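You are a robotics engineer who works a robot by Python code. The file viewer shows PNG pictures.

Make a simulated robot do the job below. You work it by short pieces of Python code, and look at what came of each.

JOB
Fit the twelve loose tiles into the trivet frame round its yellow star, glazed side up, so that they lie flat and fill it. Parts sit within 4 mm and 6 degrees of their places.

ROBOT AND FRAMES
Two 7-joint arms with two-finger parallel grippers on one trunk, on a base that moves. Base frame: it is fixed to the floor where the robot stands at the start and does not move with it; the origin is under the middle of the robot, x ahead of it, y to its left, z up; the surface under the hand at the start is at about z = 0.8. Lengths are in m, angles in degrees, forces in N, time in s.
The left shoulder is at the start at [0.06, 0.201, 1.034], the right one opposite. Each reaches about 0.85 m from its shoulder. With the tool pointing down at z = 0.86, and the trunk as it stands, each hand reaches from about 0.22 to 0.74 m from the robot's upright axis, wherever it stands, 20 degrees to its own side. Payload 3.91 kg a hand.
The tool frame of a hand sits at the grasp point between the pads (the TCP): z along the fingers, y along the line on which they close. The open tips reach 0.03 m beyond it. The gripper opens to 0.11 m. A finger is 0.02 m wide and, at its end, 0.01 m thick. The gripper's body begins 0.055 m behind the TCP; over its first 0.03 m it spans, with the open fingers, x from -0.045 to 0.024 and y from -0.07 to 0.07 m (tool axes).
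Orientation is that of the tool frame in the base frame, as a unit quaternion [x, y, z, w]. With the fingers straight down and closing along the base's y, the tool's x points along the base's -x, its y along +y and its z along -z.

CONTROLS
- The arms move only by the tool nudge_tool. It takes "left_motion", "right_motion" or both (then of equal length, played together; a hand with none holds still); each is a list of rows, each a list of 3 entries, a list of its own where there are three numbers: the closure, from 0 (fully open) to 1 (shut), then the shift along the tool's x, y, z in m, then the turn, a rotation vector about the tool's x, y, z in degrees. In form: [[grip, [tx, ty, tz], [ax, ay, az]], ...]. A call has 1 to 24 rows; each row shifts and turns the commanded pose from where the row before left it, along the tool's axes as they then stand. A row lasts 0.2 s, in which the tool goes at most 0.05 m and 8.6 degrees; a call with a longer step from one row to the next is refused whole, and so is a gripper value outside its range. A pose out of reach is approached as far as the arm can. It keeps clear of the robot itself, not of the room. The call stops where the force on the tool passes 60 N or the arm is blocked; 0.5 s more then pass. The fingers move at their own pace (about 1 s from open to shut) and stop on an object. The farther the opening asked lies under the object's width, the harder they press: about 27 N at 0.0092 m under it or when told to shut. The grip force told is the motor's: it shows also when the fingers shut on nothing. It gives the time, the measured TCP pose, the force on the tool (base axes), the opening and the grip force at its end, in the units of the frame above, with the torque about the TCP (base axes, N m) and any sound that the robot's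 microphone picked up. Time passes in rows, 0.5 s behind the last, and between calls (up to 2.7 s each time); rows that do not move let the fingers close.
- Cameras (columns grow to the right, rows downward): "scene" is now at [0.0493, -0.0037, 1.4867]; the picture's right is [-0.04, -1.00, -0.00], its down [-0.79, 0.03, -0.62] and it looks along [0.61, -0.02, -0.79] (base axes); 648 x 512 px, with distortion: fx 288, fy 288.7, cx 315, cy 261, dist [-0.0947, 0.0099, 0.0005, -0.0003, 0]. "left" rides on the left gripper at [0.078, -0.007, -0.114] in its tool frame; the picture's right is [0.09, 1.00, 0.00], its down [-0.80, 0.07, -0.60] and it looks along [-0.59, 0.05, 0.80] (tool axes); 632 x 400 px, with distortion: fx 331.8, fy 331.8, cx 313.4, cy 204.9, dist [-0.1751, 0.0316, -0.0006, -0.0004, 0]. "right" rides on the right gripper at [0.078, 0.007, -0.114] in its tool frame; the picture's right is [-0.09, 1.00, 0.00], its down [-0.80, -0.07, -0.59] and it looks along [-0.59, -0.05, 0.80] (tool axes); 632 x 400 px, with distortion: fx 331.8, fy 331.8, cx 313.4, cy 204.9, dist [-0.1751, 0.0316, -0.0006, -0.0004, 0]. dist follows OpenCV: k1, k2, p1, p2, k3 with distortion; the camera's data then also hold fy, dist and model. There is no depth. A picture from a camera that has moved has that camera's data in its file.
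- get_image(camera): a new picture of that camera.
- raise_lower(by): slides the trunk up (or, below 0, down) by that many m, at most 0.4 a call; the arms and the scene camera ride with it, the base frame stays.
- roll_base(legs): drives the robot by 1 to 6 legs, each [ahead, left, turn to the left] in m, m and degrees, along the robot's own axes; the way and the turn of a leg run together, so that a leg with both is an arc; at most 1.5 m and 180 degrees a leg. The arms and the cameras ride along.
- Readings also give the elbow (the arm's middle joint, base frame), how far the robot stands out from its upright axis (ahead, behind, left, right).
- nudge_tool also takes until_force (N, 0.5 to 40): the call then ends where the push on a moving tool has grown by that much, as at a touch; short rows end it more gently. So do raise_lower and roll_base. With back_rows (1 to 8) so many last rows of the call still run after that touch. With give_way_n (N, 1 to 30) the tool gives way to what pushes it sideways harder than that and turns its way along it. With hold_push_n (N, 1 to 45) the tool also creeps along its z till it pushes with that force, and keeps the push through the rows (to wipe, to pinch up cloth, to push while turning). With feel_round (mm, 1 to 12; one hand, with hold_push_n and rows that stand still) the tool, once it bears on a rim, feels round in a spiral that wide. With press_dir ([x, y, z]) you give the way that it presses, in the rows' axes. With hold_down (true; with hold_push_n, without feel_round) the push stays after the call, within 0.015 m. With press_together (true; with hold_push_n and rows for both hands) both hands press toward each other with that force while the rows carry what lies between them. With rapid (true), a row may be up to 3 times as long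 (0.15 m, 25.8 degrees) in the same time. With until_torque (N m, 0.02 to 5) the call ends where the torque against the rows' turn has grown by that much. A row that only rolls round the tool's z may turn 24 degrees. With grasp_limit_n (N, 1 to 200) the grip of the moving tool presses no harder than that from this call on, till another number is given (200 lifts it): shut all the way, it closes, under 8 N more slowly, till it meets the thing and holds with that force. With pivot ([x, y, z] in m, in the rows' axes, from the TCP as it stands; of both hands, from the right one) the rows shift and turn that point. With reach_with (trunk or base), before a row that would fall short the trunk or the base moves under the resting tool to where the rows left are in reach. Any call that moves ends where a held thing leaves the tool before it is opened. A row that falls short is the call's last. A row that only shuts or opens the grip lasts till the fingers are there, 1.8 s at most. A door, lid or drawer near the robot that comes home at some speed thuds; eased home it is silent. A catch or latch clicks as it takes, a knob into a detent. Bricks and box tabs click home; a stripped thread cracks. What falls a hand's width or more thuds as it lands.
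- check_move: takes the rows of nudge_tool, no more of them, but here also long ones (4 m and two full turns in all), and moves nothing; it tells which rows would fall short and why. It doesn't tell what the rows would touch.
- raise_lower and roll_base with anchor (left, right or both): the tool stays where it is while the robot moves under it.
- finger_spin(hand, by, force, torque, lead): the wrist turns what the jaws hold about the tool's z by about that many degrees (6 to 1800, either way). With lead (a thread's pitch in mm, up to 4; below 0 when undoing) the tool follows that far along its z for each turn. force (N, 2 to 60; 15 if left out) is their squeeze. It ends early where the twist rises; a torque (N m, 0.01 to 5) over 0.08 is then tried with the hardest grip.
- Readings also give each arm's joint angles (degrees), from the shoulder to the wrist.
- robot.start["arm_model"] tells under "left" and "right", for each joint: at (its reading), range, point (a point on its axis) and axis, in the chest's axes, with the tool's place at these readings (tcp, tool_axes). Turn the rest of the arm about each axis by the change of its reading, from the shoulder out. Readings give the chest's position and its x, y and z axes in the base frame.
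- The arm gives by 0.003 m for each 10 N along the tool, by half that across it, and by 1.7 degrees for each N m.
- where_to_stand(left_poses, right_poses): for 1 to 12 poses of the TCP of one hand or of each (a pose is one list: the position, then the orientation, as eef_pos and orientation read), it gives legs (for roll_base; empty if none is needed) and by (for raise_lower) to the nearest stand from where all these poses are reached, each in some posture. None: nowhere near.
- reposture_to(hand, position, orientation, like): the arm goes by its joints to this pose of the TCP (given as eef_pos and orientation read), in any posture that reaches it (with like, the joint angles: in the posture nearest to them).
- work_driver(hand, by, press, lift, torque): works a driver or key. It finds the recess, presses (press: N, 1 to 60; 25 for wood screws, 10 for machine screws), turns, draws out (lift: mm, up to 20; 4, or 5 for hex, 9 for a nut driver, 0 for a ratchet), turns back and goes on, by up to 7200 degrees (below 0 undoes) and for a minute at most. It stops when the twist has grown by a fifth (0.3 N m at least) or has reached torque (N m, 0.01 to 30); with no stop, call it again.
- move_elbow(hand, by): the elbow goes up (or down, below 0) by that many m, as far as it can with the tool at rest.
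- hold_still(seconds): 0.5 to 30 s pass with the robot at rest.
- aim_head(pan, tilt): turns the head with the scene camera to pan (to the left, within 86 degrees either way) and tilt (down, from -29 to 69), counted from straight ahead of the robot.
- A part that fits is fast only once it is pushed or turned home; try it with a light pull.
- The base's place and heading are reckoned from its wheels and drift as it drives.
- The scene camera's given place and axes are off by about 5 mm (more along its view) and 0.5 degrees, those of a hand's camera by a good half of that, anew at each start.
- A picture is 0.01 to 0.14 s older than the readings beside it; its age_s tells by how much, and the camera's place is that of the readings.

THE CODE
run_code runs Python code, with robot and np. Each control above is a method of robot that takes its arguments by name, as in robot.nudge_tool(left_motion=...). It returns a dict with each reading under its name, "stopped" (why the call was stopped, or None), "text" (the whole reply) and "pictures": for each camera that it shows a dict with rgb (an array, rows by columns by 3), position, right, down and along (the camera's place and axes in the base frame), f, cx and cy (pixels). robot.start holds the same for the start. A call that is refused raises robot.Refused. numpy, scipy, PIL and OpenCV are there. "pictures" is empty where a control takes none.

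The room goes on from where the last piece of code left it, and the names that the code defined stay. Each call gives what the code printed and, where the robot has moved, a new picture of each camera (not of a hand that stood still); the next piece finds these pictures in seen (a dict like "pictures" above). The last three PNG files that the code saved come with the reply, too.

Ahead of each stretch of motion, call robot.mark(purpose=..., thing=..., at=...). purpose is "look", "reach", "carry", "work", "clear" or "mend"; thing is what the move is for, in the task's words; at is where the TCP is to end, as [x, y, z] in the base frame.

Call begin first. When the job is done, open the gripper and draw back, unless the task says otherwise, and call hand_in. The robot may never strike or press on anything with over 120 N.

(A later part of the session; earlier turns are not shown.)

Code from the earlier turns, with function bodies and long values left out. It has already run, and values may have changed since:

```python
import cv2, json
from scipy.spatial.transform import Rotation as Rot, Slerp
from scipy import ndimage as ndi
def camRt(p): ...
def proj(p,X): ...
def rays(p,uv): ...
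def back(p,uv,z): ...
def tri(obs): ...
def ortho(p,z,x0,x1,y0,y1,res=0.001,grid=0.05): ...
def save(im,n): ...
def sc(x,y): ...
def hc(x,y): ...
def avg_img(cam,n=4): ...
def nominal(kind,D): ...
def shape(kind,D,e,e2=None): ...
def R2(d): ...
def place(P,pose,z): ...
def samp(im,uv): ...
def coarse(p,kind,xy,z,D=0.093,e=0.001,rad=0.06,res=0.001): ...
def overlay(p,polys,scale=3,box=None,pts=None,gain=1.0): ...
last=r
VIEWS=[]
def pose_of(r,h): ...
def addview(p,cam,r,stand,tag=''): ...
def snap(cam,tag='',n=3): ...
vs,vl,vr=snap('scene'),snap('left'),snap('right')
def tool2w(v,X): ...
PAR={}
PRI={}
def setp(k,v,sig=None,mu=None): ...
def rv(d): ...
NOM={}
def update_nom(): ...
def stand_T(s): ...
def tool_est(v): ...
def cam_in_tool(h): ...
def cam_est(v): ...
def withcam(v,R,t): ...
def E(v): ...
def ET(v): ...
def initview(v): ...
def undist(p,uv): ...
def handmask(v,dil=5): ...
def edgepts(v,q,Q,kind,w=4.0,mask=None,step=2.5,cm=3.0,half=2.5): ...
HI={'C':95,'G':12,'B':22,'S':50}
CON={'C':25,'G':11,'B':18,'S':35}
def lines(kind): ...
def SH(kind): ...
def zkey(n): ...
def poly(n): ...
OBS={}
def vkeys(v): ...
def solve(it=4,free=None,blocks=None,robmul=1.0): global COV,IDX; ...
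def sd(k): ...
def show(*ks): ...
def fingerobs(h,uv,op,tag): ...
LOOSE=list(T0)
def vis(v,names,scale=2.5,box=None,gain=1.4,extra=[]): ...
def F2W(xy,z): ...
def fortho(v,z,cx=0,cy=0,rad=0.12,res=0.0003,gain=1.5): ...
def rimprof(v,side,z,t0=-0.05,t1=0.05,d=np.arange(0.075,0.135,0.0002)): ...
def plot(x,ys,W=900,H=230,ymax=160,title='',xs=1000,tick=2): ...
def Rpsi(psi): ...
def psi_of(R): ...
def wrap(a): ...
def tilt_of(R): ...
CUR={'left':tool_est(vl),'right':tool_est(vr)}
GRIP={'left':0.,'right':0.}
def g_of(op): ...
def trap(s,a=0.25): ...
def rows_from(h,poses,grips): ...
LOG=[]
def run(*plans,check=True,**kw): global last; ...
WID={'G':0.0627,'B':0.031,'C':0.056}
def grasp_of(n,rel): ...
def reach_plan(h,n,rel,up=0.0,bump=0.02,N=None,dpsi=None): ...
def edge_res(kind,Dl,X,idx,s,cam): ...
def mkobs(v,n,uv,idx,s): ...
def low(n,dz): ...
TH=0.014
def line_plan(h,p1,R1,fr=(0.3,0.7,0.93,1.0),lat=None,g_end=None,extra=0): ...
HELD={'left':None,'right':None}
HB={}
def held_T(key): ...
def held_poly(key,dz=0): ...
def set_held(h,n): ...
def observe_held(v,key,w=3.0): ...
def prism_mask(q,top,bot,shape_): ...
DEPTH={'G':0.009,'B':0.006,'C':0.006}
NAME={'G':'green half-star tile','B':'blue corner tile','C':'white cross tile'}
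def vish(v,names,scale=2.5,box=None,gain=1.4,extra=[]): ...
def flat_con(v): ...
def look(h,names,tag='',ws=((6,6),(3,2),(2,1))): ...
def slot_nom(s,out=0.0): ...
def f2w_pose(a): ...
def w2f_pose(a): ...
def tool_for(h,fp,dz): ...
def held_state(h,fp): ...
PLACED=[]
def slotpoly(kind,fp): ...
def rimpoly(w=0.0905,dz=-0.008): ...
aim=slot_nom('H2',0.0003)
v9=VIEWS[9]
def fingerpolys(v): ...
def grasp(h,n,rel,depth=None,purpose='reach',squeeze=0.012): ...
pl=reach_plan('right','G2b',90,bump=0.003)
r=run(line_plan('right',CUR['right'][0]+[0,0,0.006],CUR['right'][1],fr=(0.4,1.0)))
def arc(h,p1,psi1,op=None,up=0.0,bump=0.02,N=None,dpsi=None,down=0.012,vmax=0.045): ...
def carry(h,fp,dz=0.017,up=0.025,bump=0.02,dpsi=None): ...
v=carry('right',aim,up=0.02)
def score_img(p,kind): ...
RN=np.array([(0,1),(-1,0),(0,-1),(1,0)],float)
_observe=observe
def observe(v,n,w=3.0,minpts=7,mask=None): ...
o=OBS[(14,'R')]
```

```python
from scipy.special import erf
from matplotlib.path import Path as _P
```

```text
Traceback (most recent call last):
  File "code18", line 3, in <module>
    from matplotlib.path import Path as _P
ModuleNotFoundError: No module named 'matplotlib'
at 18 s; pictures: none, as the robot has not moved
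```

```python
from scipy.special import erf
def edgepts2(v,q,Q,kind,w=4.0,mask=None,step=2.5,cm=3.0,half=2.5,neigh=()):
    """rows: edge index, u, v, px per m, offset, exact flag"""
    im=score_img(v,kind); n=len(Q); out=[]; rgb=v.get('rgbf',v['rgb']).astype(np.float32)
    nz=np.cross(Q-Q.mean(0),np.roll(Q,-1,0)-Q.mean(0)).sum(0); nz/=np.linalg.norm(nz)
    ss=np.arange(-w-half-0.25,w+half+0.26,0.25); hh=int(half/0.25)
    def masked(u):
        x,y=np.round(u).astype(int); return not(0<=x<im.shape[1] and 0<=y<im.shape[0]) or (mask is not None and mask[y,x])
    for i in range(n):
        A,B=Q[i],Q[(i+1)%n]; L=np.linalg.norm(np.diff(proj(q,[A,B]),axis=0))
        if L<3.5 or L>600: continue
        m=min(cm/L,0.45); k=int(min(16,max(1,(L-2*cm)/step+1)))
        ts=np.linspace(m,1-m,k) if k>1 else np.array([0.5])
        T=(B-A)/np.linalg.norm(B-A); N=np.cross(T,nz); X=A+ts[:,None]*(B-A)
        mid_=((A+B)/2+N*0.005)[:2]*1000
        adj=any(cv2.pointPolygonTest((P[:,:2]*1000).astype(np.float32),(float(mid_[0]),float(mid_[1])),False)>0 for P in neigh)
        u=proj(q,X); tu=proj(q,X+T*1e-4)-u; tu/=np.linalg.norm(tu,axis=1)[:,None]
        nu=np.c_[tu[:,1],-tu[:,0]]; sc_=((proj(q,X+N*1e-4)-u)*nu).sum(1)/1e-4; nu*=np.sign(sc_)[:,None]; sc_=np.abs(sc_)
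        band=((proj(q,X-nz*GLAZE)-u)*nu).sum(1)
        for j in range(k):
            if masked(u[j]): continue
            if adj and band[j]>0.8: continue
            if band[j]>1.6 and w<=3:
                if masked(u[j]+band[j]*nu[j]): continue
                s2=np.arange(-3.5,band[j]+3.51,0.5); U=u[j]+s2[:,None]*nu[j]
                Y=np.stack([(samp(rgb[...,c],U)+samp(rgb[...,c],U+tu[j])+samp(rgb[...,c],U-tu[j]))/3 for c in range(3)],1)
                sh=np.arange(-1.6,1.61,0.1); st=lambda x:0.5+0.5*erf(x/(0.62*1.414))
                Am=np.stack([np.ones((len(sh),len(s2))),st(s2[None]-sh[:,None]),st(s2[None]-sh[:,None]-band[j])],-1)
                Cf=np.linalg.solve(Am.transpose(0,2,1)@Am,Am.transpose(0,2,1)@Y); er=((Am@Cf-Y)**2).sum((1,2)); c=int(np.argmin(er))
                if c==0 or c==len(sh)-1: continue
                pr=samp(im,U)
                if pr[:3].mean()<HI[kind] or pr[:3].mean()-pr[-3:].mean()<CON[kind]*0.7: continue
                s=sh[c]+0.05*(er[c-1]-er[c+1])/(er[c-1]-2*er[c]+er[c+1])
                out.append((i,*(u[j]+s*nu[j]),sc_[j],s,1)); continue
            U=u[j]+ss[:,None]*nu[j]
            pr=(samp(im,U)+samp(im,U+tu[j]*0.8)+samp(im,U-tu[j]*0.8))/3
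            g=-ndi.gaussian_filter1d(pr,2.5,order=1); g[:hh+1]=0; g[-hh-1:]=0
            c=int(np.argmax(g*(1-0.3*(ss/(w+half))**2)))
            if c<=hh+1 or c>=len(ss)-hh-2: continue
            am=c+int(np.argmin(pr[c:c+hh+1]))
            hi=pr[c-hh:c-hh+3].mean(); lo=pr[am-1:am+2].mean()
            if adj: lo=pr[c+5:c+8].mean()
            if hi<HI[kind] or hi-lo<CON[kind]: continue
            mid=(hi+lo)/2; seg=pr[c-hh:c+hh+1]; ii=np.where((seg[:-1]>=mid)&(seg[1:]<mid))[0]
            if len(ii)==0: continue
            i0=ii[np.argmin(abs(ii-hh))]; s=ss[c-hh+i0]+0.25*(seg[i0]-mid)/(seg[i0]-seg[i0+1])
            out.append((i,*(u[j]+s*nu[j]),sc_[j],s,0))
    return np.array(out).reshape(-1,6)
GLAZE=0.003
def edge_res2(kind,Dl,X,idx,s,ex,cam):
    N,c=lines(kind); a=np.maximum(0,(Dl*N[idx]).sum(1))*s*(1-ex)
    return (((X*N[idx]).sum(1)-c[idx])*s-PAR['bias'+cam+kind][0]*(1-ex)-PAR['gl'+kind][0]*a)/np.sqrt(1+(a*0.001)**2)
def _observe(v,n,w=3.0,minpts=7,mask=None):
    if 'mask' not in v: v['mask']=handmask(v)
    q=E(v); Q=poly(n); R,t=cam_est(v); Y=(Q.mean(0)-t)@R.T
    OBS.pop((v['id'],n),None)
    if Y[2]<0.05 or np.hypot(Y[0],Y[1])/Y[2]>1.25: return 0
    nb=[poly(k) for k in ['S']+v.setdefault('placed',list(PLACED)) if k!=n] if zkey(n)=='zs' else []
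    e=edgepts2(v,q,Q,n[0],w,v['mask'],neigh=nb)
    if len(e)<minpts: return 0
    uv=e[:,1:3]; idx=e[:,0].astype(int); s=e[:,3]; ex=e[:,5]; d=undist(v,uv); zk=zkey(n)
    def f():
        R,t=cam_est(v); D=d@R; D=D[:,:2]/D[:,2:]; X=t[:2]+D*(PAR[zk][0]-t[2])
        po=PAR[n]; M=R2(po[2]); return edge_res2(n[0],D@M,(X-po[:2])@M,idx,s,ex,v['cam'])
    OBS[(v['id'],n)]=dict(f=f,keys=vkeys(v)+[n,zk,'bias'+v['cam']+n[0],'gl'+n[0]],sig=0.35,rob=0.35,uv=uv,idx=idx,s=s,ex=ex); return len(e)
def observe_held(v,key,w=3.0):
    m=handmask(v,3.5); q=ET(v); e=edgepts2(v,q,held_poly(key),key[0],w,m)
    d=undist(v,e[:,1:3]); idx=e[:,0].astype(int); s=e[:,3]; ex=e[:,5]
    def f():
        R,t=cam_in_tool(v['cam']); p,Rh=held_T(key); D=d@R@Rh; t=(t-p)@Rh; D=D[:,:2]/D[:,2:]
        return edge_res2(key[0],D,t[:2]-D*t[2],idx,s,ex,v['cam'])
    OBS[(v['id'],key)]=dict(f=f,keys=['he'+v['cam'],key,'bias'+v['cam']+key[0],'gl'+key[0]],sig=0.35,rob=0.35,uv=e[:,1:3],idx=idx,s=s,ex=ex); return len(e)
for it in range(2):
    for k in list(OBS):
        if isinstance(k[0],int):
            if k[1].endswith('h'): observe_held(VIEWS[k[0]],k[1],2)
            else: observe(VIEWS[k[0]],k[1],2)
    solve(3)
show('S','zs','zt','rim','glR','v14','heright','heleft')
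print({k:round(float(PAR[k][0]),4) for k in PAR if k.startswith('bias') or k.startswith('gl')})
for k,o in OBS.items():
    if 'ex' in o and o['ex'].sum()>3: r_=o['f'](); print(k,len(r_),int(o['ex'].sum()),'exact mean',r_[o['ex']>0].mean().round(2),'sd',r_[o['ex']>0].std().round(2),'other',np.median(r_[o['ex']==0]).round(2),np.median(abs(r_[o['ex']==0])).round(2))
CUR['right']=tool_est(v); held_state('right',aim)
```

```text
S [ 0.7296  -0.4479  42.40783] +- [0.00031 0.00025 0.06463]
zs [0.82492] +- [0.0006]
zt [0.81218] +- [0.00052]
rim [0.09042 0.00942] +- [0.00017 0.00034]
glR [-0.00085] +- [0.00056]
v14 [ 0.00063 -0.0013  -0.00091 -0.04057 -0.00592 -0.03328] +- [0.00026 0.00025 0.00028 0.05513 0.05645 0.05059]
heright [-0.00299 -0.00078  0.00146  0.21884  0.00291 -0.02661] +- [0.00016 0.00031 0.00043 0.04067 0.04005 0.03696]
heleft [-0.00394 -0.00364  0.00025  0.07194  0.0664  -0.00122] +- [0.00018 0.00033 0.00044 0.05164 0.04754 0.04314]
{'biassceneC': 0.0933, 'biassceneG': -0.0595, 'biassceneB': 0.0397, 'biassceneS': 0.0196, 'biasleftC': 0.0692, 'biasleftG': -0.0791, 'biasleftB': -0.0382, 'biasleftS': -0.0775, 'biasrightC': 0.0461, 'biasrightG': -0.1283, 'biasrightB': 0.0109, 'biasrightS': -0.0542, 'glC': 0.001, 'glG': 0.0023, 'glB': 0.0024, 'glS': 0.0015, 'glR': -0.0009, 'biassceneR': 0.0, 'biasleftR': -0.1117, 'biasrightR': -0.204}
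(12, 'G2bh') 80 16 exact mean -0.04 sd 0.09 other -0.02 0.08
(13, 'G2bh') 79 15 exact mean -0.05 sd 0.09 other -0.0 0.07
(14, 'G2bh') 78 14 exact mean -0.04 sd 0.05 other -0.05 0.14
(2, 'C1') 34 8 exact mean 0.05 sd 0.07 other -0.01 0.14
(6, 'C2') 18 8 exact mean 0.0 sd 0.12 other 0.11 0.19
(6, 'C3') 60 37 exact mean -0.03 sd 0.11 other -0.02 0.06
(6, 'G2') 104 16 exact mean -0.3 sd 0.12 other -0.05 0.08
(6, 'G4') 28 10 exact mean 0.01 sd 0.05 other 0.04 0.09
(7, 'B1') 31 15 exact mean -0.07 sd 0.09 other -0.03 0.18
(7, 'B2') 75 16 exact mean -0.1 sd 0.12 other -0.01 0.09
(7, 'C1') 148 34 exact mean -0.05 sd 0.08 other 0.01 0.11
(7, 'C2') 41 17 exact mean -0.18 sd 0.09 other 0.03 0.1
(7, 'G1') 15 5 exact mean 0.22 sd 0.12 other 0.04 0.11
(9, 'B4') 29 12 exact mean -0.03 sd 0.03 other -0.05 0.08
(9, 'C2') 19 12 exact mean 0.13 sd 0.25 other 0.15 0.18
(9, 'G2b') 53 12 exact mean -0.17 sd 0.13 other -0.07 0.1
(11, 'C2') 17 10 exact mean -0.01 sd 0.13 other 0.06 0.1
(11, 'G4') 27 10 exact mean 0.01 sd 0.04 other -0.02 0.09
(11, 'G2b') 104 16 exact mean -0.21 sd 0.12 other -0.03 0.1
(12, 'G4') 17 7 exact mean 0.14 sd 0.13 other 0.12 0.12
(13, 'G4') 19 8 exact mean 0.07 sd 0.05 other 0.1 0.1
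(14, 'S') 47 31 exact mean -0.1 sd 0.31 other -0.15 0.17
 tile vs aim (frame axes) mm [-2.67 -0.67] deg -0.52 height mm 16.18 tilt [-0.03  0.5 ]
at 18 s; pictures: none, as the robot has not moved
```

```python
def peredge(k):
    o=OBS[k]; r_=o['f'](); print(k,{int(i):(int((o['idx']==i).sum()),round(float(np.median(r_[o['idx']==i])),2)) for i in np.unique(o['idx'])})
for k in[(14,'S'),(14,'R'),(14,'G2bh'),(5,'S'),(5,'R'),(4,'S'),(4,'R'),(6,'G2')]: peredge(k)
save(vish(v,['S'],10,(250,170,410,260),gain=2.0,extra=[low('S',0.003),low('S',0.014)]),'a.png')
rows=[]
for side,t0,t1 in((1,0.03,0.08),(2,-0.085,-0.06),(2,0.06,0.085),(3,-0.08,-0.03)):
    t=cam_est(v)[1]; c=(t[:2]-PAR['S'][:2])@R2(PAR['S'][2]+90*side)
    z=PAR['zs'][0]-PAR['rim'][1]
    d,pr=rimprof(v,side,z,t0,t1,np.arange(0.08,0.12,0.0001)); rows.append(plot(d,pr,title=f"side {side} slope {(0.09-c[0])/(t[2]-z):.3f}",W=1500,tick=1,ymax=130))
save(np.vstack(rows),'b.png')
```

```text
(14, 'S') {5: (8, -0.14), 6: (11, -0.1), 7: (6, -0.05), 8: (4, -0.67), 9: (10, 0.05), 10: (8, -0.23)}
(14, 'R') {0: (16, 0.15), 1: (25, 0.07), 2: (9, 0.14)}
(14, 'G2bh') {0: (8, -0.04), 2: (11, -0.08), 3: (12, -0.04), 4: (12, 0.18), 5: (13, 0.03), 7: (8, -0.09), 8: (14, -0.04)}
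(5, 'S') {0: (3, -0.16), 1: (4, -0.01), 2: (3, -0.15), 3: (4, -0.03), 4: (4, -0.04), 5: (4, -0.03), 6: (4, 0.03), 7: (4, 0.03), 8: (4, 0.15), 9: (4, 0.19), 10: (4, 0.09), 11: (3, 0.27), 12: (4, 0.08), 13: (3, 0.05), 14: (4, -0.02), 15: (4, 0.08)}
(5, 'R') {0: (19, -0.01), 1: (23, -0.08), 2: (18, -1.14), 3: (1, -2.05)}
(4, 'S') {0: (3, -0.17), 1: (3, 0.37), 2: (4, -0.08), 3: (3, -0.2), 4: (3, 0.1), 5: (4, -0.05), 6: (3, 0.04), 7: (3, 0.09), 8: (3, -0.2), 9: (2, 0.07), 10: (4, -0.01), 11: (3, -0.2), 12: (3, 0.06), 13: (4, -0.05), 14: (2, 0.07), 15: (3, 0.12)}
(4, 'R') {0: (19, -0.0), 2: (1, -0.51), 3: (14, -0.13)}
(6, 'G2') {0: (12, -0.03), 1: (10, 0.0), 2: (11, -0.08), 3: (11, -0.04), 4: (10, -0.14), 5: (11, -0.11), 6: (11, -0.02), 7: (12, -0.06), 8: (16, -0.33)}
at 18 s; pictures: a.png, b.png
```

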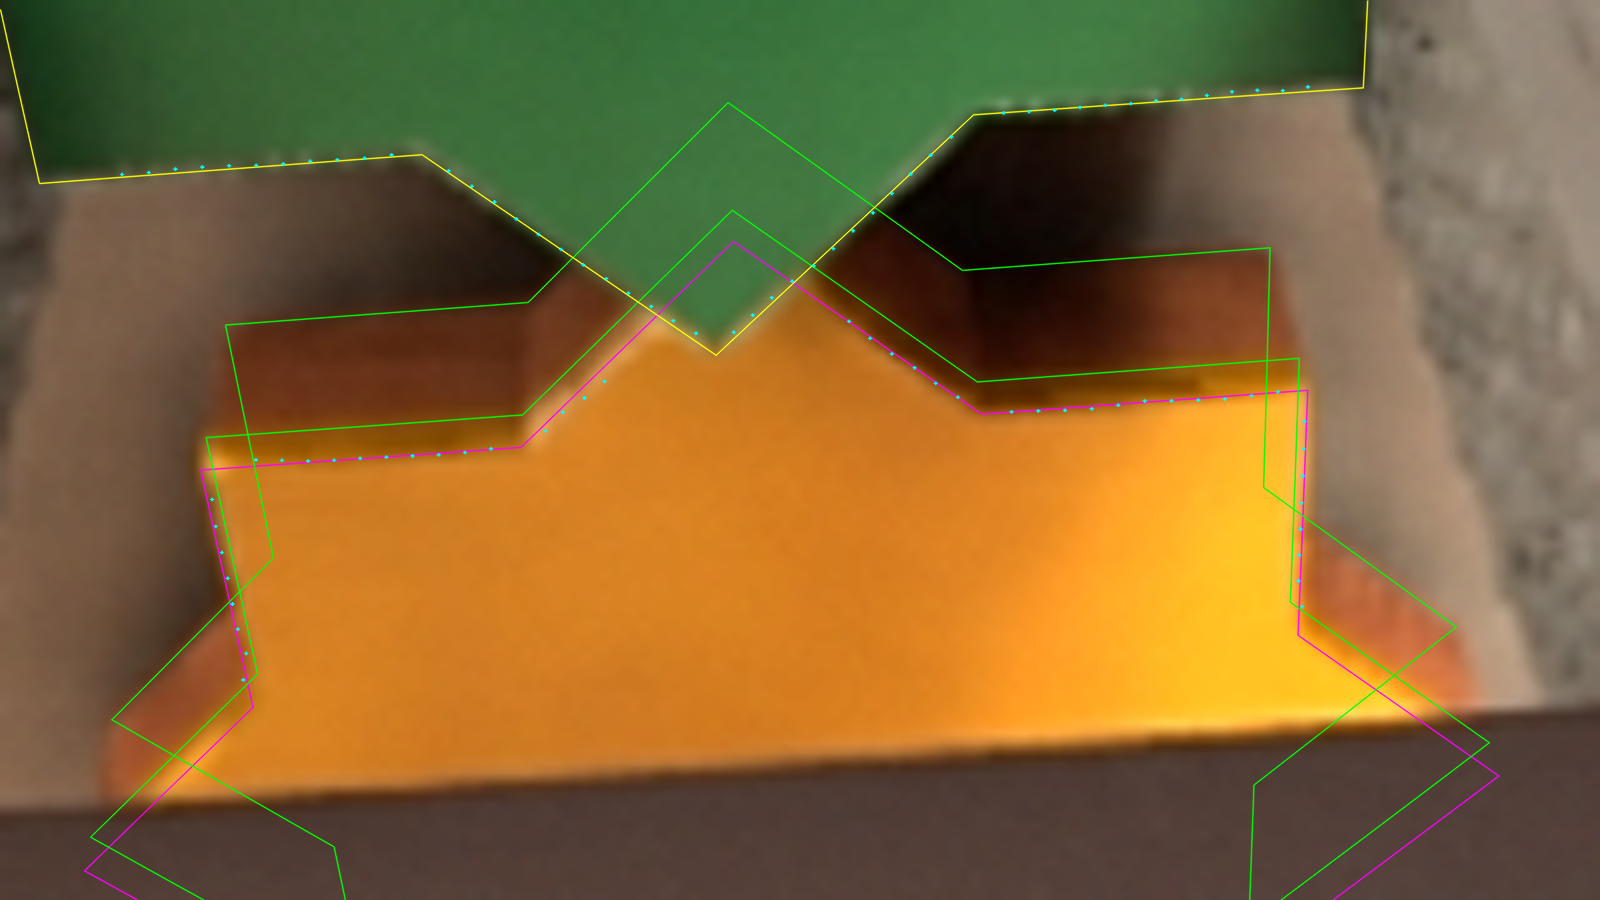

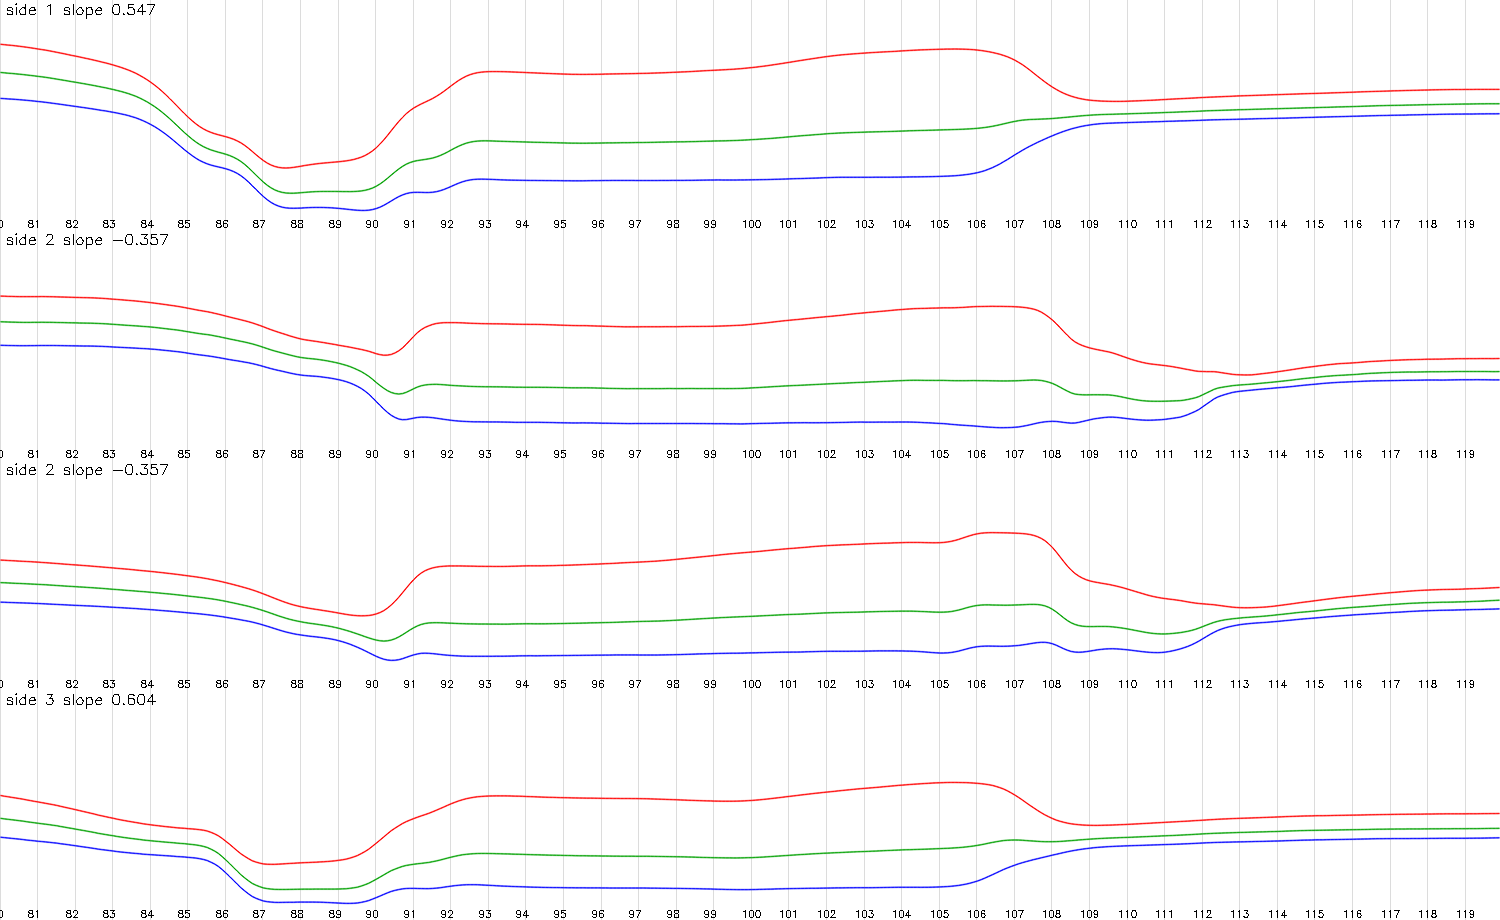

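```python
setp('rim',[0.0905,0.009],[.0002,.0003])
OBS[('z','dz')]=dict(f=lambda:(PAR['zs']-PAR['zt']-0.012)/0.0003,keys=['zs','zt'],sig=1,rob=50)
def observe(v,n,w=3.0,minpts=7,mask=None):
    if n!='R': return _observe(v,n,w,minpts,mask)
    OBS.pop((v['id'],'R'),None)
    if 'mask' not in v: v['mask']=handmask(v)
    if v['cam']=='scene': return 0
    q=E(v); wi,dz=PAR['rim']; zs=PAR['zs'][0]; R,t=cam_est(v); rgb=v.get('rgbf',v['rgb']).astype(np.float32)
    m=np.zeros(v['mask'].shape,np.uint8)
    for k in ['S']+v.setdefault('placed',list(PLACED)):
        if ((poly(k)-t)@R.T)[:,2].min()>0.03: m|=prism_mask(q,poly(k),poly(k)-[0,0,TH],m.shape)
    m=v['mask']|(ndi.distance_transform_edt(m==0)<=5 if m.any() else False)
    out=[]; st=lambda x:0.5+0.5*erf(x/(0.62*1.414))
    for side in range(4):
        M=R2(90*side)
        for tt in np.linspace(-0.083,0.083,42):
            X=F2W(np.array([(wi,tt),(wi,tt+1e-4),(wi+1e-4,tt),(wi+0.001,tt),(wi,tt)])@M.T,np.array([zs-dz]*3+[zs-dz+0.001,zs-0.0148]))
            Y=(X[0]-t)@R.T
            if Y[2]<0.05 or np.hypot(Y[0],Y[1])/Y[2]>1.1: continue
            U=proj(q,X); u=U[0]; x,y=np.round(u).astype(int)
            if not(0<=x<m.shape[1] and 0<=y<m.shape[0]) or m[y,x]: continue
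            tu=U[1]-u; tu/=np.linalg.norm(tu); nu=np.array([tu[1],-tu[0]]); s=(U[2]-u)@nu/1e-4; nu*=np.sign(s); s=abs(s)
            b1=(U[3]-u)@nu; bf=(U[4]-u)@nu
            bs=[0,b1] if b1>0.9 else [b1/2 if b1>0 else b1]
            if -4.5<bf<-0.9: bs=[bf]+bs
            ex=max(0,w-3)
            s2=np.arange(min(bs)-3-ex,max(bs)+3.01+ex,0.5); UU=u+s2[:,None]*nu
            Y=np.stack([np.mean([samp(rgb[...,c],UU+tu*k) for k in(-2,-1,0,1,2)],0) for c in range(3)],1)
            sh=np.arange(-1.6-ex,1.61+ex,0.1)
            Am=np.stack([np.ones((len(sh),len(s2)))]+[st(s2[None]-sh[:,None]-b) for b in bs],-1)
            Cf=np.linalg.solve(Am.transpose(0,2,1)@Am,Am.transpose(0,2,1)@Y); er=((Am@Cf-Y)**2).sum((1,2)); c=int(np.argmin(er))
            br=Y[:,0]-1.4*Y[:,2]
            if c==0 or c==len(sh)-1 or br[-3:].mean()-br[:3].mean()<14: continue
            ss=sh[c]+0.05*(er[c-1]-er[c+1])/(er[c-1]-2*er[c]+er[c+1]); out.append((side,*(u+ss*nu),s))
    if len(out)<minpts: return 0
    e=np.array(out); d=undist(v,e[:,1:3]); idx=e[:,0].astype(int); s=e[:,3]; N=np.array([(1,0),(0,1),(-1,0),(0,-1)],float)[idx]
    def f():
        R,t=cam_est(v); D=d@R; D=D[:,:2]/D[:,2:]; X=t[:2]+D*(PAR['zs'][0]-PAR['rim'][1]-t[2]); po=PAR['S']
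        return ((((X-po[:2])@R2(po[2]))*N).sum(1)-PAR['rim'][0])*s
    OBS[(v['id'],'R')]=dict(f=f,keys=vkeys(v)+['S','zs','rim'],sig=0.7,rob=0.4,uv=e[:,1:3],idx=idx,s=s); return len(e)
def initview(v):
    if 'v%d'%v['id'] not in PAR: setp('v%d'%v['id'],np.zeros(6),[.0005]*3+[.06]*3)
for x in VIEWS: PRI['v%d'%x['id']][1][:3]=0.0005
for w,rm in((3,3),(3,1),(2,1)):
    for x in(vl,vr,v9,v):
        observe(x,'R',w); observe(x,'S',w)
    solve(3,robmul=rm)
show('S','zs','zt','rim','v14','heright')
for k in[(14,'S'),(14,'R'),(5,'R'),(4,'R'),(9,'R')]: peredge(k)
CUR['right']=tool_est(v); held_state('right',aim)
def lower(h,fp,dz,fr=(0.3,0.7,1.0),lat=None,**kw):
    p1,R1=tool_for(h,fp,dz); r=run(line_plan(h,p1,R1,fr=fr,lat=lat),**kw)
    v=look(h,['S','R']+PLACED,'lower',ws=((4,4),(3,2),(2,1))); held_state(h,fp); return v
v=lower('right',aim,0.0085)
save(vish(v,['S'],3.5,(90,40,550,270),extra=[rimpoly(PAR['rim'][0],-PAR['rim'][1])],gain=1.7),'a.png')
```

```text
S [ 0.73006 -0.44794 42.32053] +- [0.00033 0.00027 0.06932]
zs [0.82427] +- [0.00056]
zt [0.81214] +- [0.00053]
rim [0.09016 0.00892] +- [0.00009 0.00013]
v14 [ 0.00083 -0.00159 -0.00115 -0.03898 -0.01581 -0.01575] +- [0.0003  0.00027 0.00026 0.05551 0.05638 0.05284]
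heright [-0.00301 -0.00076  0.00143  0.21614 -0.00106 -0.03581] +- [0.00016 0.00031 0.00044 0.03968 0.04123 0.03939]
(14, 'S') {5: (8, -0.11), 6: (11, -0.04), 7: (6, -0.05), 8: (4, -0.58), 9: (11, 0.01), 10: (8, -0.05)}
(14, 'R') {1: (16, 0.14), 2: (17, 0.23), 3: (13, -0.03)}
(5, 'R') {0: (42, 0.02), 1: (39, -0.87), 2: (42, -0.67), 3: (42, 0.03)}
(4, 'R') {0: (42, -0.8), 1: (36, 0.02), 3: (26, -0.08)}
(9, 'R') {0: (26, 0.13), 1: (24, 0.02)}
 tile vs aim (frame axes) mm [-3.01 -0.79] deg -0.42 height mm 16.57 tilt [-0.04  0.49]
right t=18.9 rows=3 pos [ 0.6822 -0.4895  0.8527] err mm [0.7 2.4 1.3] rot err [ 0.15 -0.3   0.14] F [0.4, -0.6, -0.5] open 0.062 gf 26.6 q [6.5, 30.6, -3.0, 110.8, -29.3, 38.6, -12.4] chest z 1.0324
{"right joints allow a turn about the tool's z of": [260.0, -180.0]}
right view 15 est-cmd mm [0.66 1.54 0.33] [ 0.1  -0.38  0.08] delta [ 0.25 -0.68 -0.96 -0.04 -0.   -0.04] {'G2bh': (80, 0.11), 'S': (52, 0.13), 'R': (73, 0.18)}
 held [ 0.43 -0.22  0.68  0.24  0.22  0.33] grip depth mm 11.26
 tile vs aim (frame axes) mm [1.55 0.53] deg 0.05 height mm 8.59 tilt [-0.38 -0.11]
at 19 s; pictures: scene, right, a.png
```

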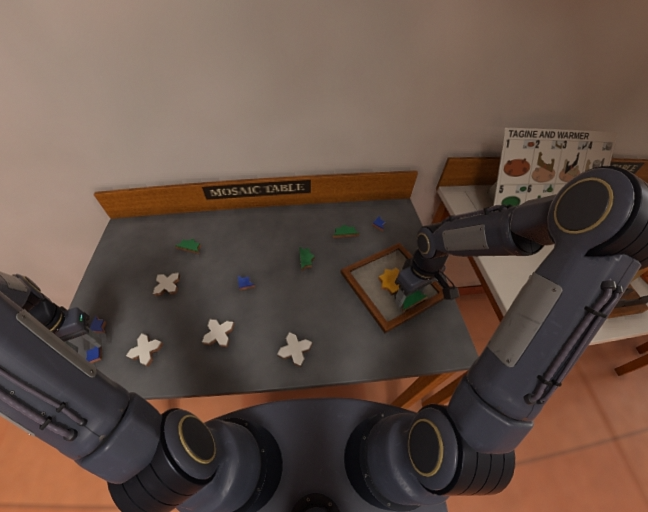

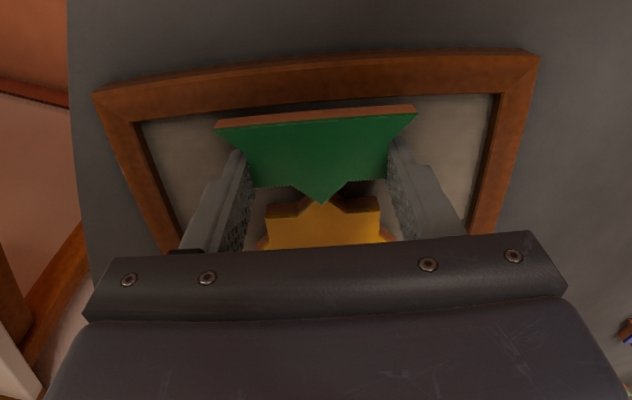

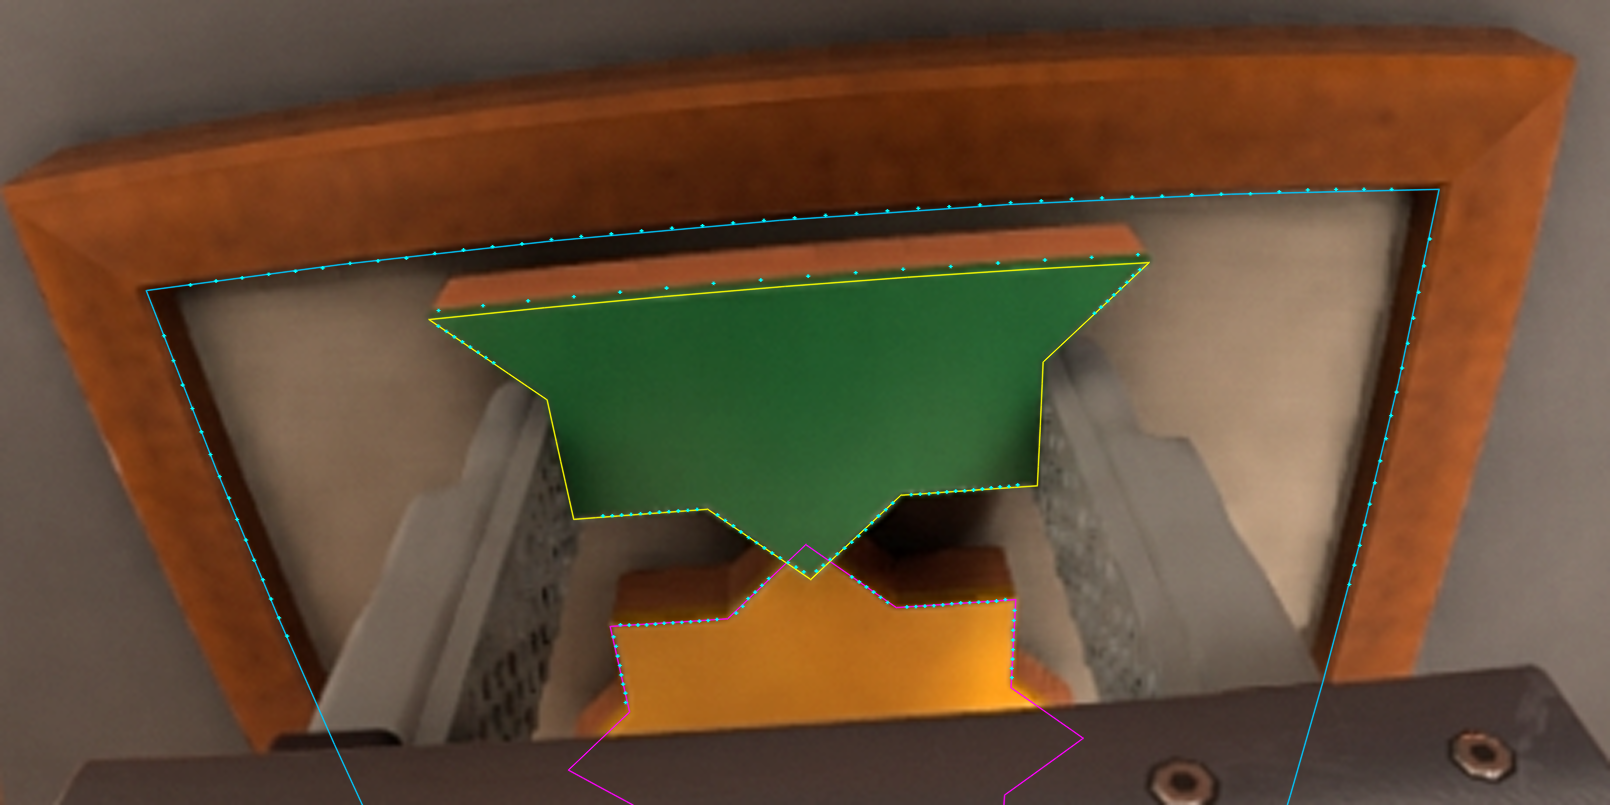

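```python
p,ps=avg_img('right',3)
print(v['position'],seen['right']['position'],[q['position'] for q in ps],[q['age_s'] for q in ps], last['pictures']['right']['position'] if 'right' in last['pictures'] else None)
def shift(a,b,box):
    x0,y0,x1,y1=box; A=cv2.cvtColor(a[y0:y1,x0:x1].astype(np.float32),cv2.COLOR_RGB2GRAY); B=cv2.cvtColor(b[y0:y1,x0:x1].astype(np.float32),cv2.COLOR_RGB2GRAY)
    W=np.eye(2,3,dtype=np.float32); cc,W=cv2.findTransformECC(A,B,W,cv2.MOTION_TRANSLATION,(3,100,1e-6),None,3); return W[:,2].round(2)
for nm,b in(('call',last['pictures']['right']['rgb']),('seen',seen['right']['rgb']),('now',p['rgb'])):
    print(nm,shift(v['rgb'],b,(440,35,560,150)),shift(v['rgb'],b,(80,60,200,170)))
for x in VIEWS[6:]:
    if x['cam']=='right': print(x['id'],x['tag'],'reading-cam',((x['tp']-(camRt(x)[1]-x['mR']@NOM['right'][1]))*1000).round(1),'delta',(PAR['v%d'%x['id']][:3]*1000).round(2),x['r']['chest position'],x['r']['robot x, y, heading'])
show('rim','S','zs','zt')
for k in[(15,'S'),(15,'R'),(15,'G2bh')]: peredge(k)
```

```text
[ 0.6186 -0.5385  0.9657] [ 0.6186 -0.5385  0.9657] [array([ 0.6186, -0.5385,  0.9657]), array([ 0.6186, -0.5385,  0.9657]), array([ 0.6186, -0.5385,  0.9657])] [0.05, 0.05, 0.05] None
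Traceback (most recent call last):
  File "code22", line 7, in <module>
    for nm,b in(('call',last['pictures']['right']['rgb']),('seen',seen['right']['rgb']),('now',p['rgb'])):
                        ~~~~~~~~~~~~~~~~^^^^^^^^^
KeyError: 'right'
at 19 s; pictures: none, as the robot has not moved
```

```python
for nm,b in(('seen',seen['right']['rgb']),('now',p['rgb'])):
    print(nm,shift(v['rgb'],b,(440,35,560,150)),shift(v['rgb'],b,(80,60,200,170)))
print(v['age_s'],[ (x['id'],x['age_s']) for x in VIEWS])
for x in VIEWS[6:]:
    if x['cam']=='right': print(x['id'],x['tag'],'reading-cam',((x['tp']-(camRt(x)[1]-x['mR']@NOM['right'][1]))*1000).round(1),'delta',(PAR['v%d'%x['id']][:3]*1000).round(2),x['r']['chest position'],x['r']['robot x, y, heading'])
show('rim','S','zs','zt')
for k in[(15,'S'),(15,'R'),(15,'G2bh')]: peredge(k)
print([(l['time'],l['left_eef_pos'],l['left_orientation']) for l in LOG])
rows=[]
for side,t0,t1 in((1,0.03,0.08),(2,-0.085,-0.06),(2,0.06,0.085),(3,-0.08,-0.03),(2,-0.03,0.03)):
    t=cam_est(v)[1]; c=(t[:2]-PAR['S'][:2])@R2(PAR['S'][2]+90*side)
    z=PAR['zs'][0]-PAR['rim'][1]; vv=dict(v); vv['mask']=handmask(v)
    d,pr=rimprof(vv,side,z,t0,t1,np.arange(0.08,0.12,0.0001)); rows.append(plot(d,pr,title=f"side {side} slope {(0.09-c[0])/(t[2]-z):.3f}",W=1500,tick=1,ymax=130,H=200))
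save(np.vstack(rows),'b.png')
```

```text
seen [0.   0.01] [ 0.   -0.02]
now [0.   0.01] [-0.    0.01]
0.05 [(0, 0.027), (1, 0.039), (2, 0.046), (3, 0.047), (4, 0.024), (5, 0.032), (6, 0.028), (7, 0.02), (8, 0.02), (9, 0.048), (10, 0.029), (11, 0.043), (12, 0.036), (13, 0.049), (14, 0.02), (15, 0.05)]
6 hover G2 reading-cam [-1.4 -0.6  0.8] delta [-0.07  0.45 -0.23] [0.1996, -0.35, 1.032] [0.1976, -0.3484, 16.3]
8 grasp G2 reading-cam [ 1.3 -1.7 -0.2] delta [0. 0. 0.] [0.1997, -0.35, 1.032] [0.1976, -0.3484, 16.3]
9 over slot reading-cam [-0.6 -0.4 -0.6] delta [-0.42 -0.26  0.59] [0.1997, -0.351, 1.0326] [0.1976, -0.3484, 16.3]
11 hover G2b reading-cam [-0.2  1.1 -1.2] delta [-0.18 -0.14  0.22] [0.1985, -0.3501, 1.0331] [0.1976, -0.3484, 16.3]
12 grasp G2b reading-cam [ 0.8 -0.4  0.1] delta [-0.12  0.39  0.69] [0.1986, -0.3501, 1.0331] [0.1976, -0.3484, 16.3]
13 lift reading-cam [-0.3 -0.5 -0.1] delta [-0.02  0.18 -0.28] [0.1986, -0.3501, 1.0331] [0.1976, -0.3484, 16.3]
14 over slot reading-cam [-0.7  0.4  1. ] delta [ 0.75 -1.47 -0.86] [0.1998, -0.3503, 1.0324] [0.1976, -0.3484, 16.3]
15 lower reading-cam [ 0.6  0.5 -0.1] delta [ 0.25 -0.68 -0.96] [0.1998, -0.3502, 1.0324] [0.1976, -0.3484, 16.3]
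rim [0.09021 0.0091 ] +- [0.00008 0.00009]
S [ 0.72996 -0.4478  42.37048] +- [0.00029 0.00024 0.06127]
zs [0.8246] +- [0.00055]
zt [0.81231] +- [0.00053]
(15, 'S') {5: (8, -0.11), 6: (12, -0.06), 7: (6, -0.05), 8: (6, 0.12), 9: (12, -0.12), 10: (8, -0.1)}
(15, 'R') {1: (16, 0.1), 2: (42, 0.31), 3: (15, -0.14)}
(15, 'G2bh') {0: (8, 0.03), 2: (11, -0.04), 3: (12, -0.04), 4: (12, 0.2), 5: (13, 0.05), 7: (8, -0.04), 8: (16, 0.09)}
[(7.4, [0.3384, 0.2583, 0.8645], [-0.324, 0.946, 0.001, -0.001]), (9.4, [0.3384, 0.2583, 0.8645], [-0.324, 0.946, 0.001, -0.002]), (10.7, [0.3384, 0.2578, 0.8649], [-0.324, 0.946, 0.001, -0.001]), (12.0, [0.3381, 0.2584, 0.8649], [-0.324, 0.946, 0.001, -0.001]), (14.0, [0.338, 0.2585, 0.8649], [-0.324, 0.946, 0.001, -0.002]), (14.8, [0.3381, 0.2585, 0.8649], [-0.324, 0.946, 0.001, -0.002]), (18.0, [0.3383, 0.2576, 0.8647], [-0.324, 0.946, 0.001, -0.001]), (18.9, [0.3383, 0.2577, 0.8647], [-0.324, 0.946, 0.001, -0.001])]
at 19 s; pictures: b.png
```

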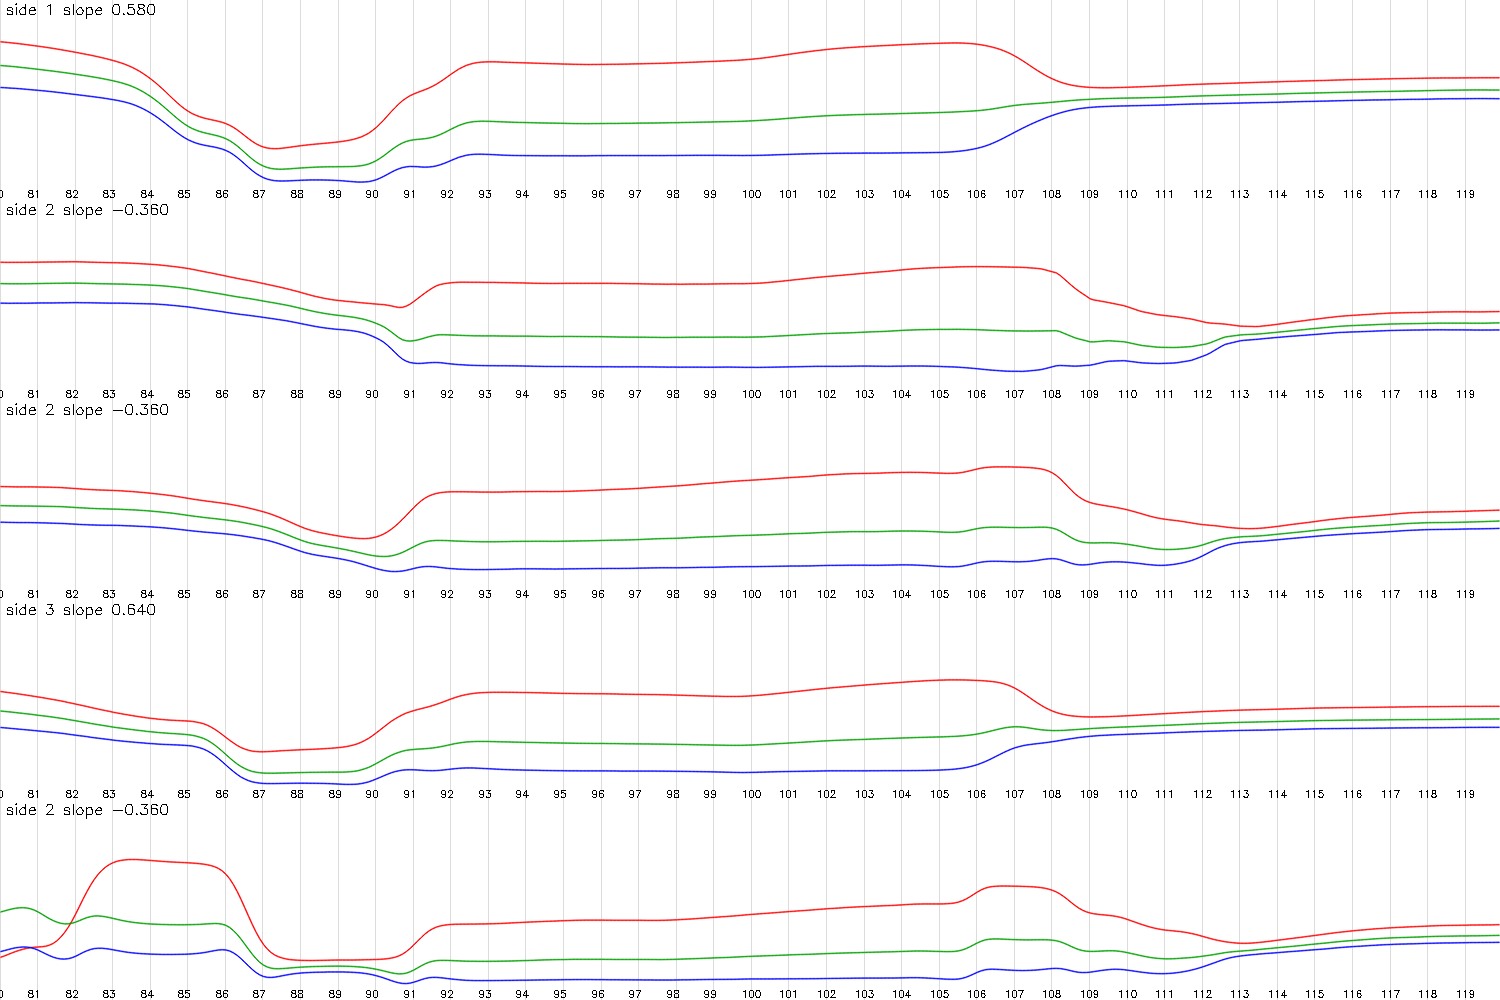

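```python
def lower(h,fp,dz,fr=(0.4,0.8,1.0),lat=None,gain=0.75,rgain=0.5,extra=0,**kw):
    key=HELD[h]; p,R=held_T(key); c=p+R@HB[key+'c']; p0,R0=CUR[h]
    p1,R1=tool_for(h,fp,dz); c0=p0+R0@c; c1=p1+R1@c
    w=Rot.from_matrix(R1@R0.T).as_rotvec(degrees=True)*[rgain,rgain,max(gain,rgain)]; R1=rv(w)@R0
    p1=c0+(c1-c0)*[gain,gain,1]-R1@c
    r=run(line_plan(h,p1,R1,fr=fr,lat=lat,extra=extra),**kw)
    v=look(h,['S','R']+PLACED,'lower',ws=((5,5),(3,2),(2,1))); v['state']=held_state(h,fp); return v
aim=slot_nom('H2',0.0001)
v=lower('right',aim,0.0025,extra=1)
save(vish(v,['S'],3.5,(90,40,550,270),extra=[rimpoly(PAR['rim'][0],-PAR['rim'][1])],gain=1.7),'a.png')
```

```text
right t=19.8 rows=4 pos [ 0.6812 -0.4899  0.8482] err mm [-0.5  1.4  2.5] rot err [ 0.05  0.36 -0.16] F [-0.5, -0.7, -0.9] open 0.062 gf 27.2 q [6.7, 31.6, -3.2, 110.6, -29.4, 38.2, -12.3] chest z 1.0324
{"right joints allow a turn about the tool's z of": [260.0, -180.0]}
right view 16 est-cmd mm [-0.1   0.63  0.54] [-0.08  0.25 -0.07] delta [-0.16 -0.54 -1.1  -0.05 -0.03 -0.  ] {'G2bh': (79, 0.08), 'S': (51, 0.11), 'R': (51, 0.13)}
 held [ 0.44 -0.2   0.67  0.24  0.2   0.31] grip depth mm 11.27
 tile vs aim (frame axes) mm [0.54 0.6 ] deg -0.06 height mm 2.76 tilt [0.04 0.01]
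at 20 s; pictures: scene, right, a.png
```

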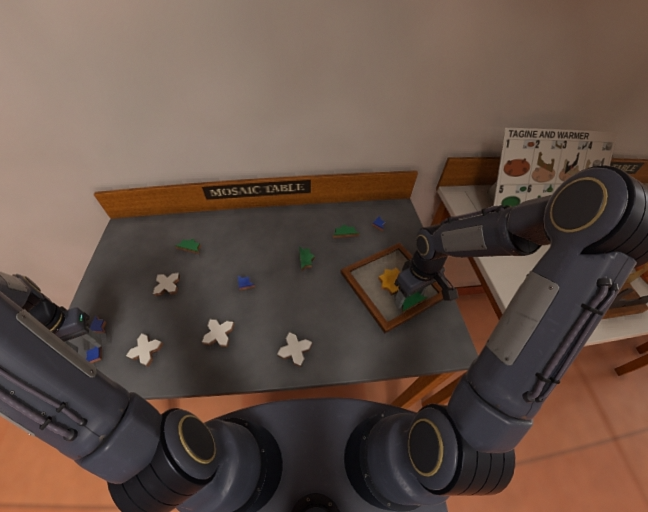

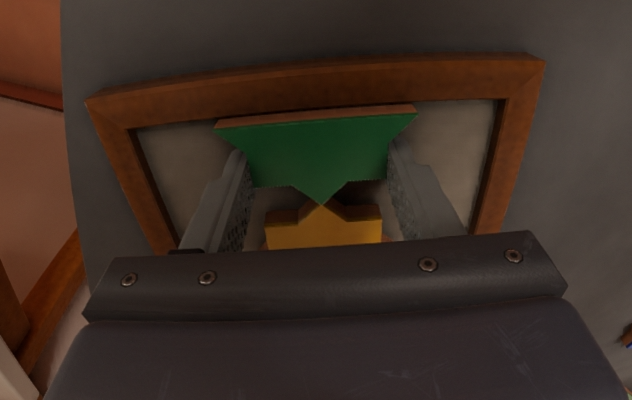

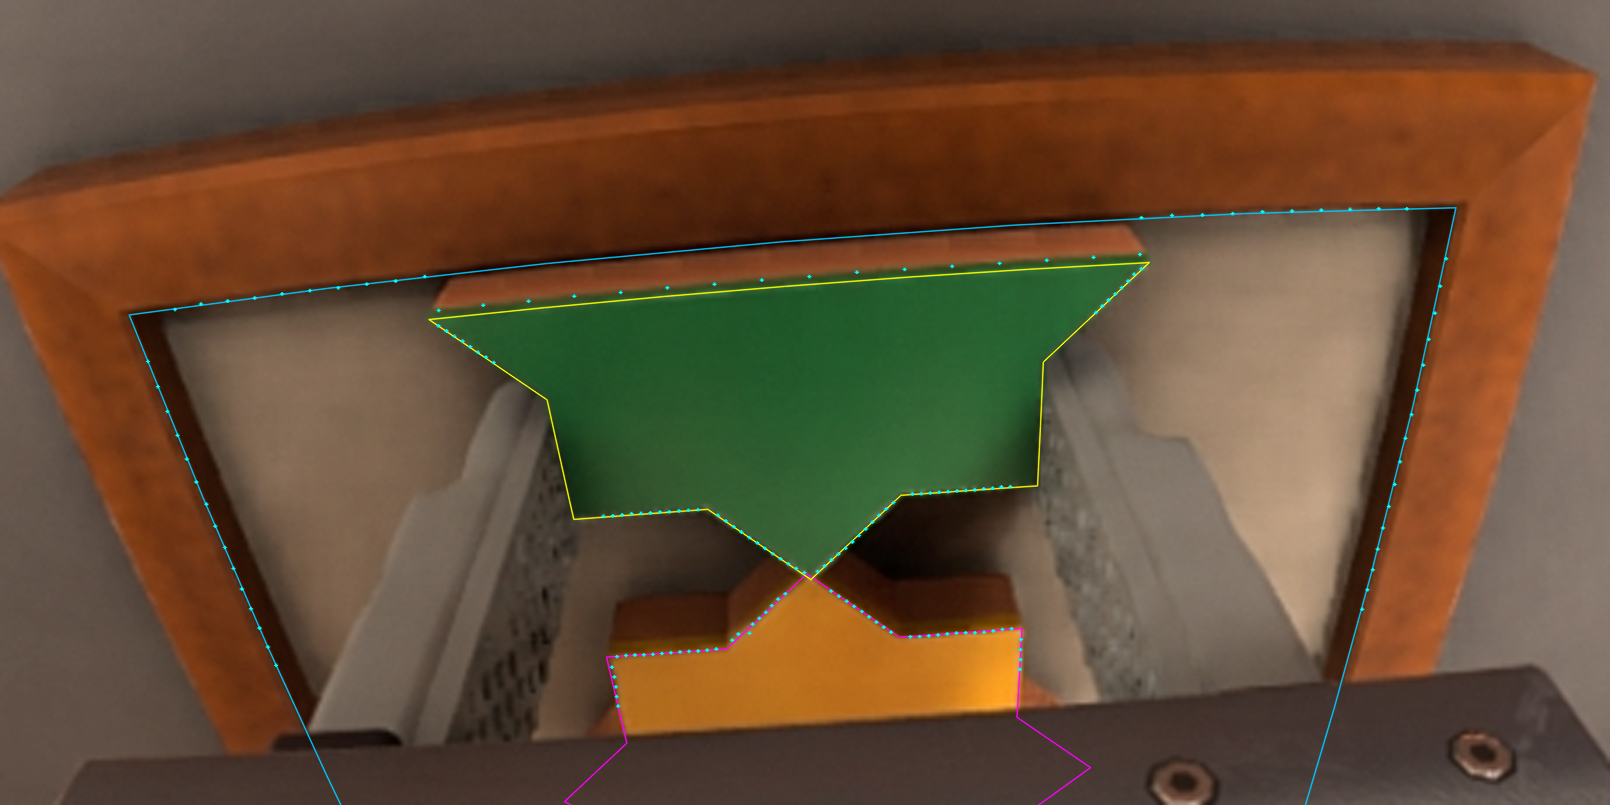

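```python
v=lower('right',aim,0.0004,fr=(0.6,1.0),gain=1.0,extra=1)
```

```text
right t=20.5 rows=3 pos [ 0.6816 -0.4905  0.8445] err mm [-0.1  1.   0.6] rot err [ 0.16  0.03 -0.14] F [0.3, 0.3, -1.3] open 0.062 gf 27.2 q [7.0, 31.8, -3.3, 110.7, -29.5, 37.9, -12.6] chest z 1.0324
{"right joints allow a turn about the tool's z of": [260.0, -180.0]}
right view 17 est-cmd mm [ 0.23 -0.63  0.46] [ 0.14  0.05 -0.06] delta [ 0.05 -1.45 -0.65 -0.06 -0.04  0.02] {'G2bh': (80, 0.07), 'S': (51, 0.12), 'R': (49, 0.14)}
 held [ 0.46 -0.21  0.63  0.23  0.19  0.29] grip depth mm 11.31
 tile vs aim (frame axes) mm [-0.38 -0.8 ] deg -0.03 height mm 0.75 tilt [ 0.06 -0.15]
at 21 s; pictures: scene
```

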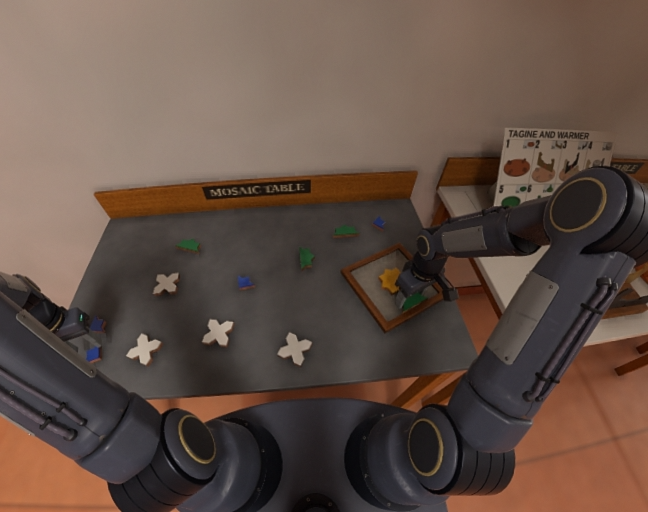

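```python
aim=slot_nom('H2',0.0003)
v=lower('right',aim,0.0003,fr=(1.0,),gain=0.6,rgain=0.0,extra=1)
```

```text
right t=21.0 rows=2 pos [ 0.6816 -0.4918  0.843 ] err mm [-0.  -0.1 -0.9] rot err [-0.02  0.09 -0.1 ] F [0.9, 0.2, -1.3] open 0.062 gf 27.2 q [6.9, 31.9, -3.3, 110.7, -29.6, 37.8, -12.4] chest z 1.0324
{"right joints allow a turn about the tool's z of": [260.0, -180.0]}
right view 18 est-cmd mm [-0.06  0.01 -0.34] [-0.09 -0.   -0.01] delta [-0.09 -0.13  0.18 -0.01 -0.01 -0.02] {'G2bh': (79, 0.08), 'S': (50, 0.12), 'R': (49, 0.1)}
 held [ 0.47 -0.21  0.61  0.23  0.18  0.28] grip depth mm 11.32
 tile vs aim (frame axes) mm [-0.16 -0.27] deg -0.03 height mm 0.03 tilt [ 0.05 -0.06]
at 21 s; pictures: scene
```

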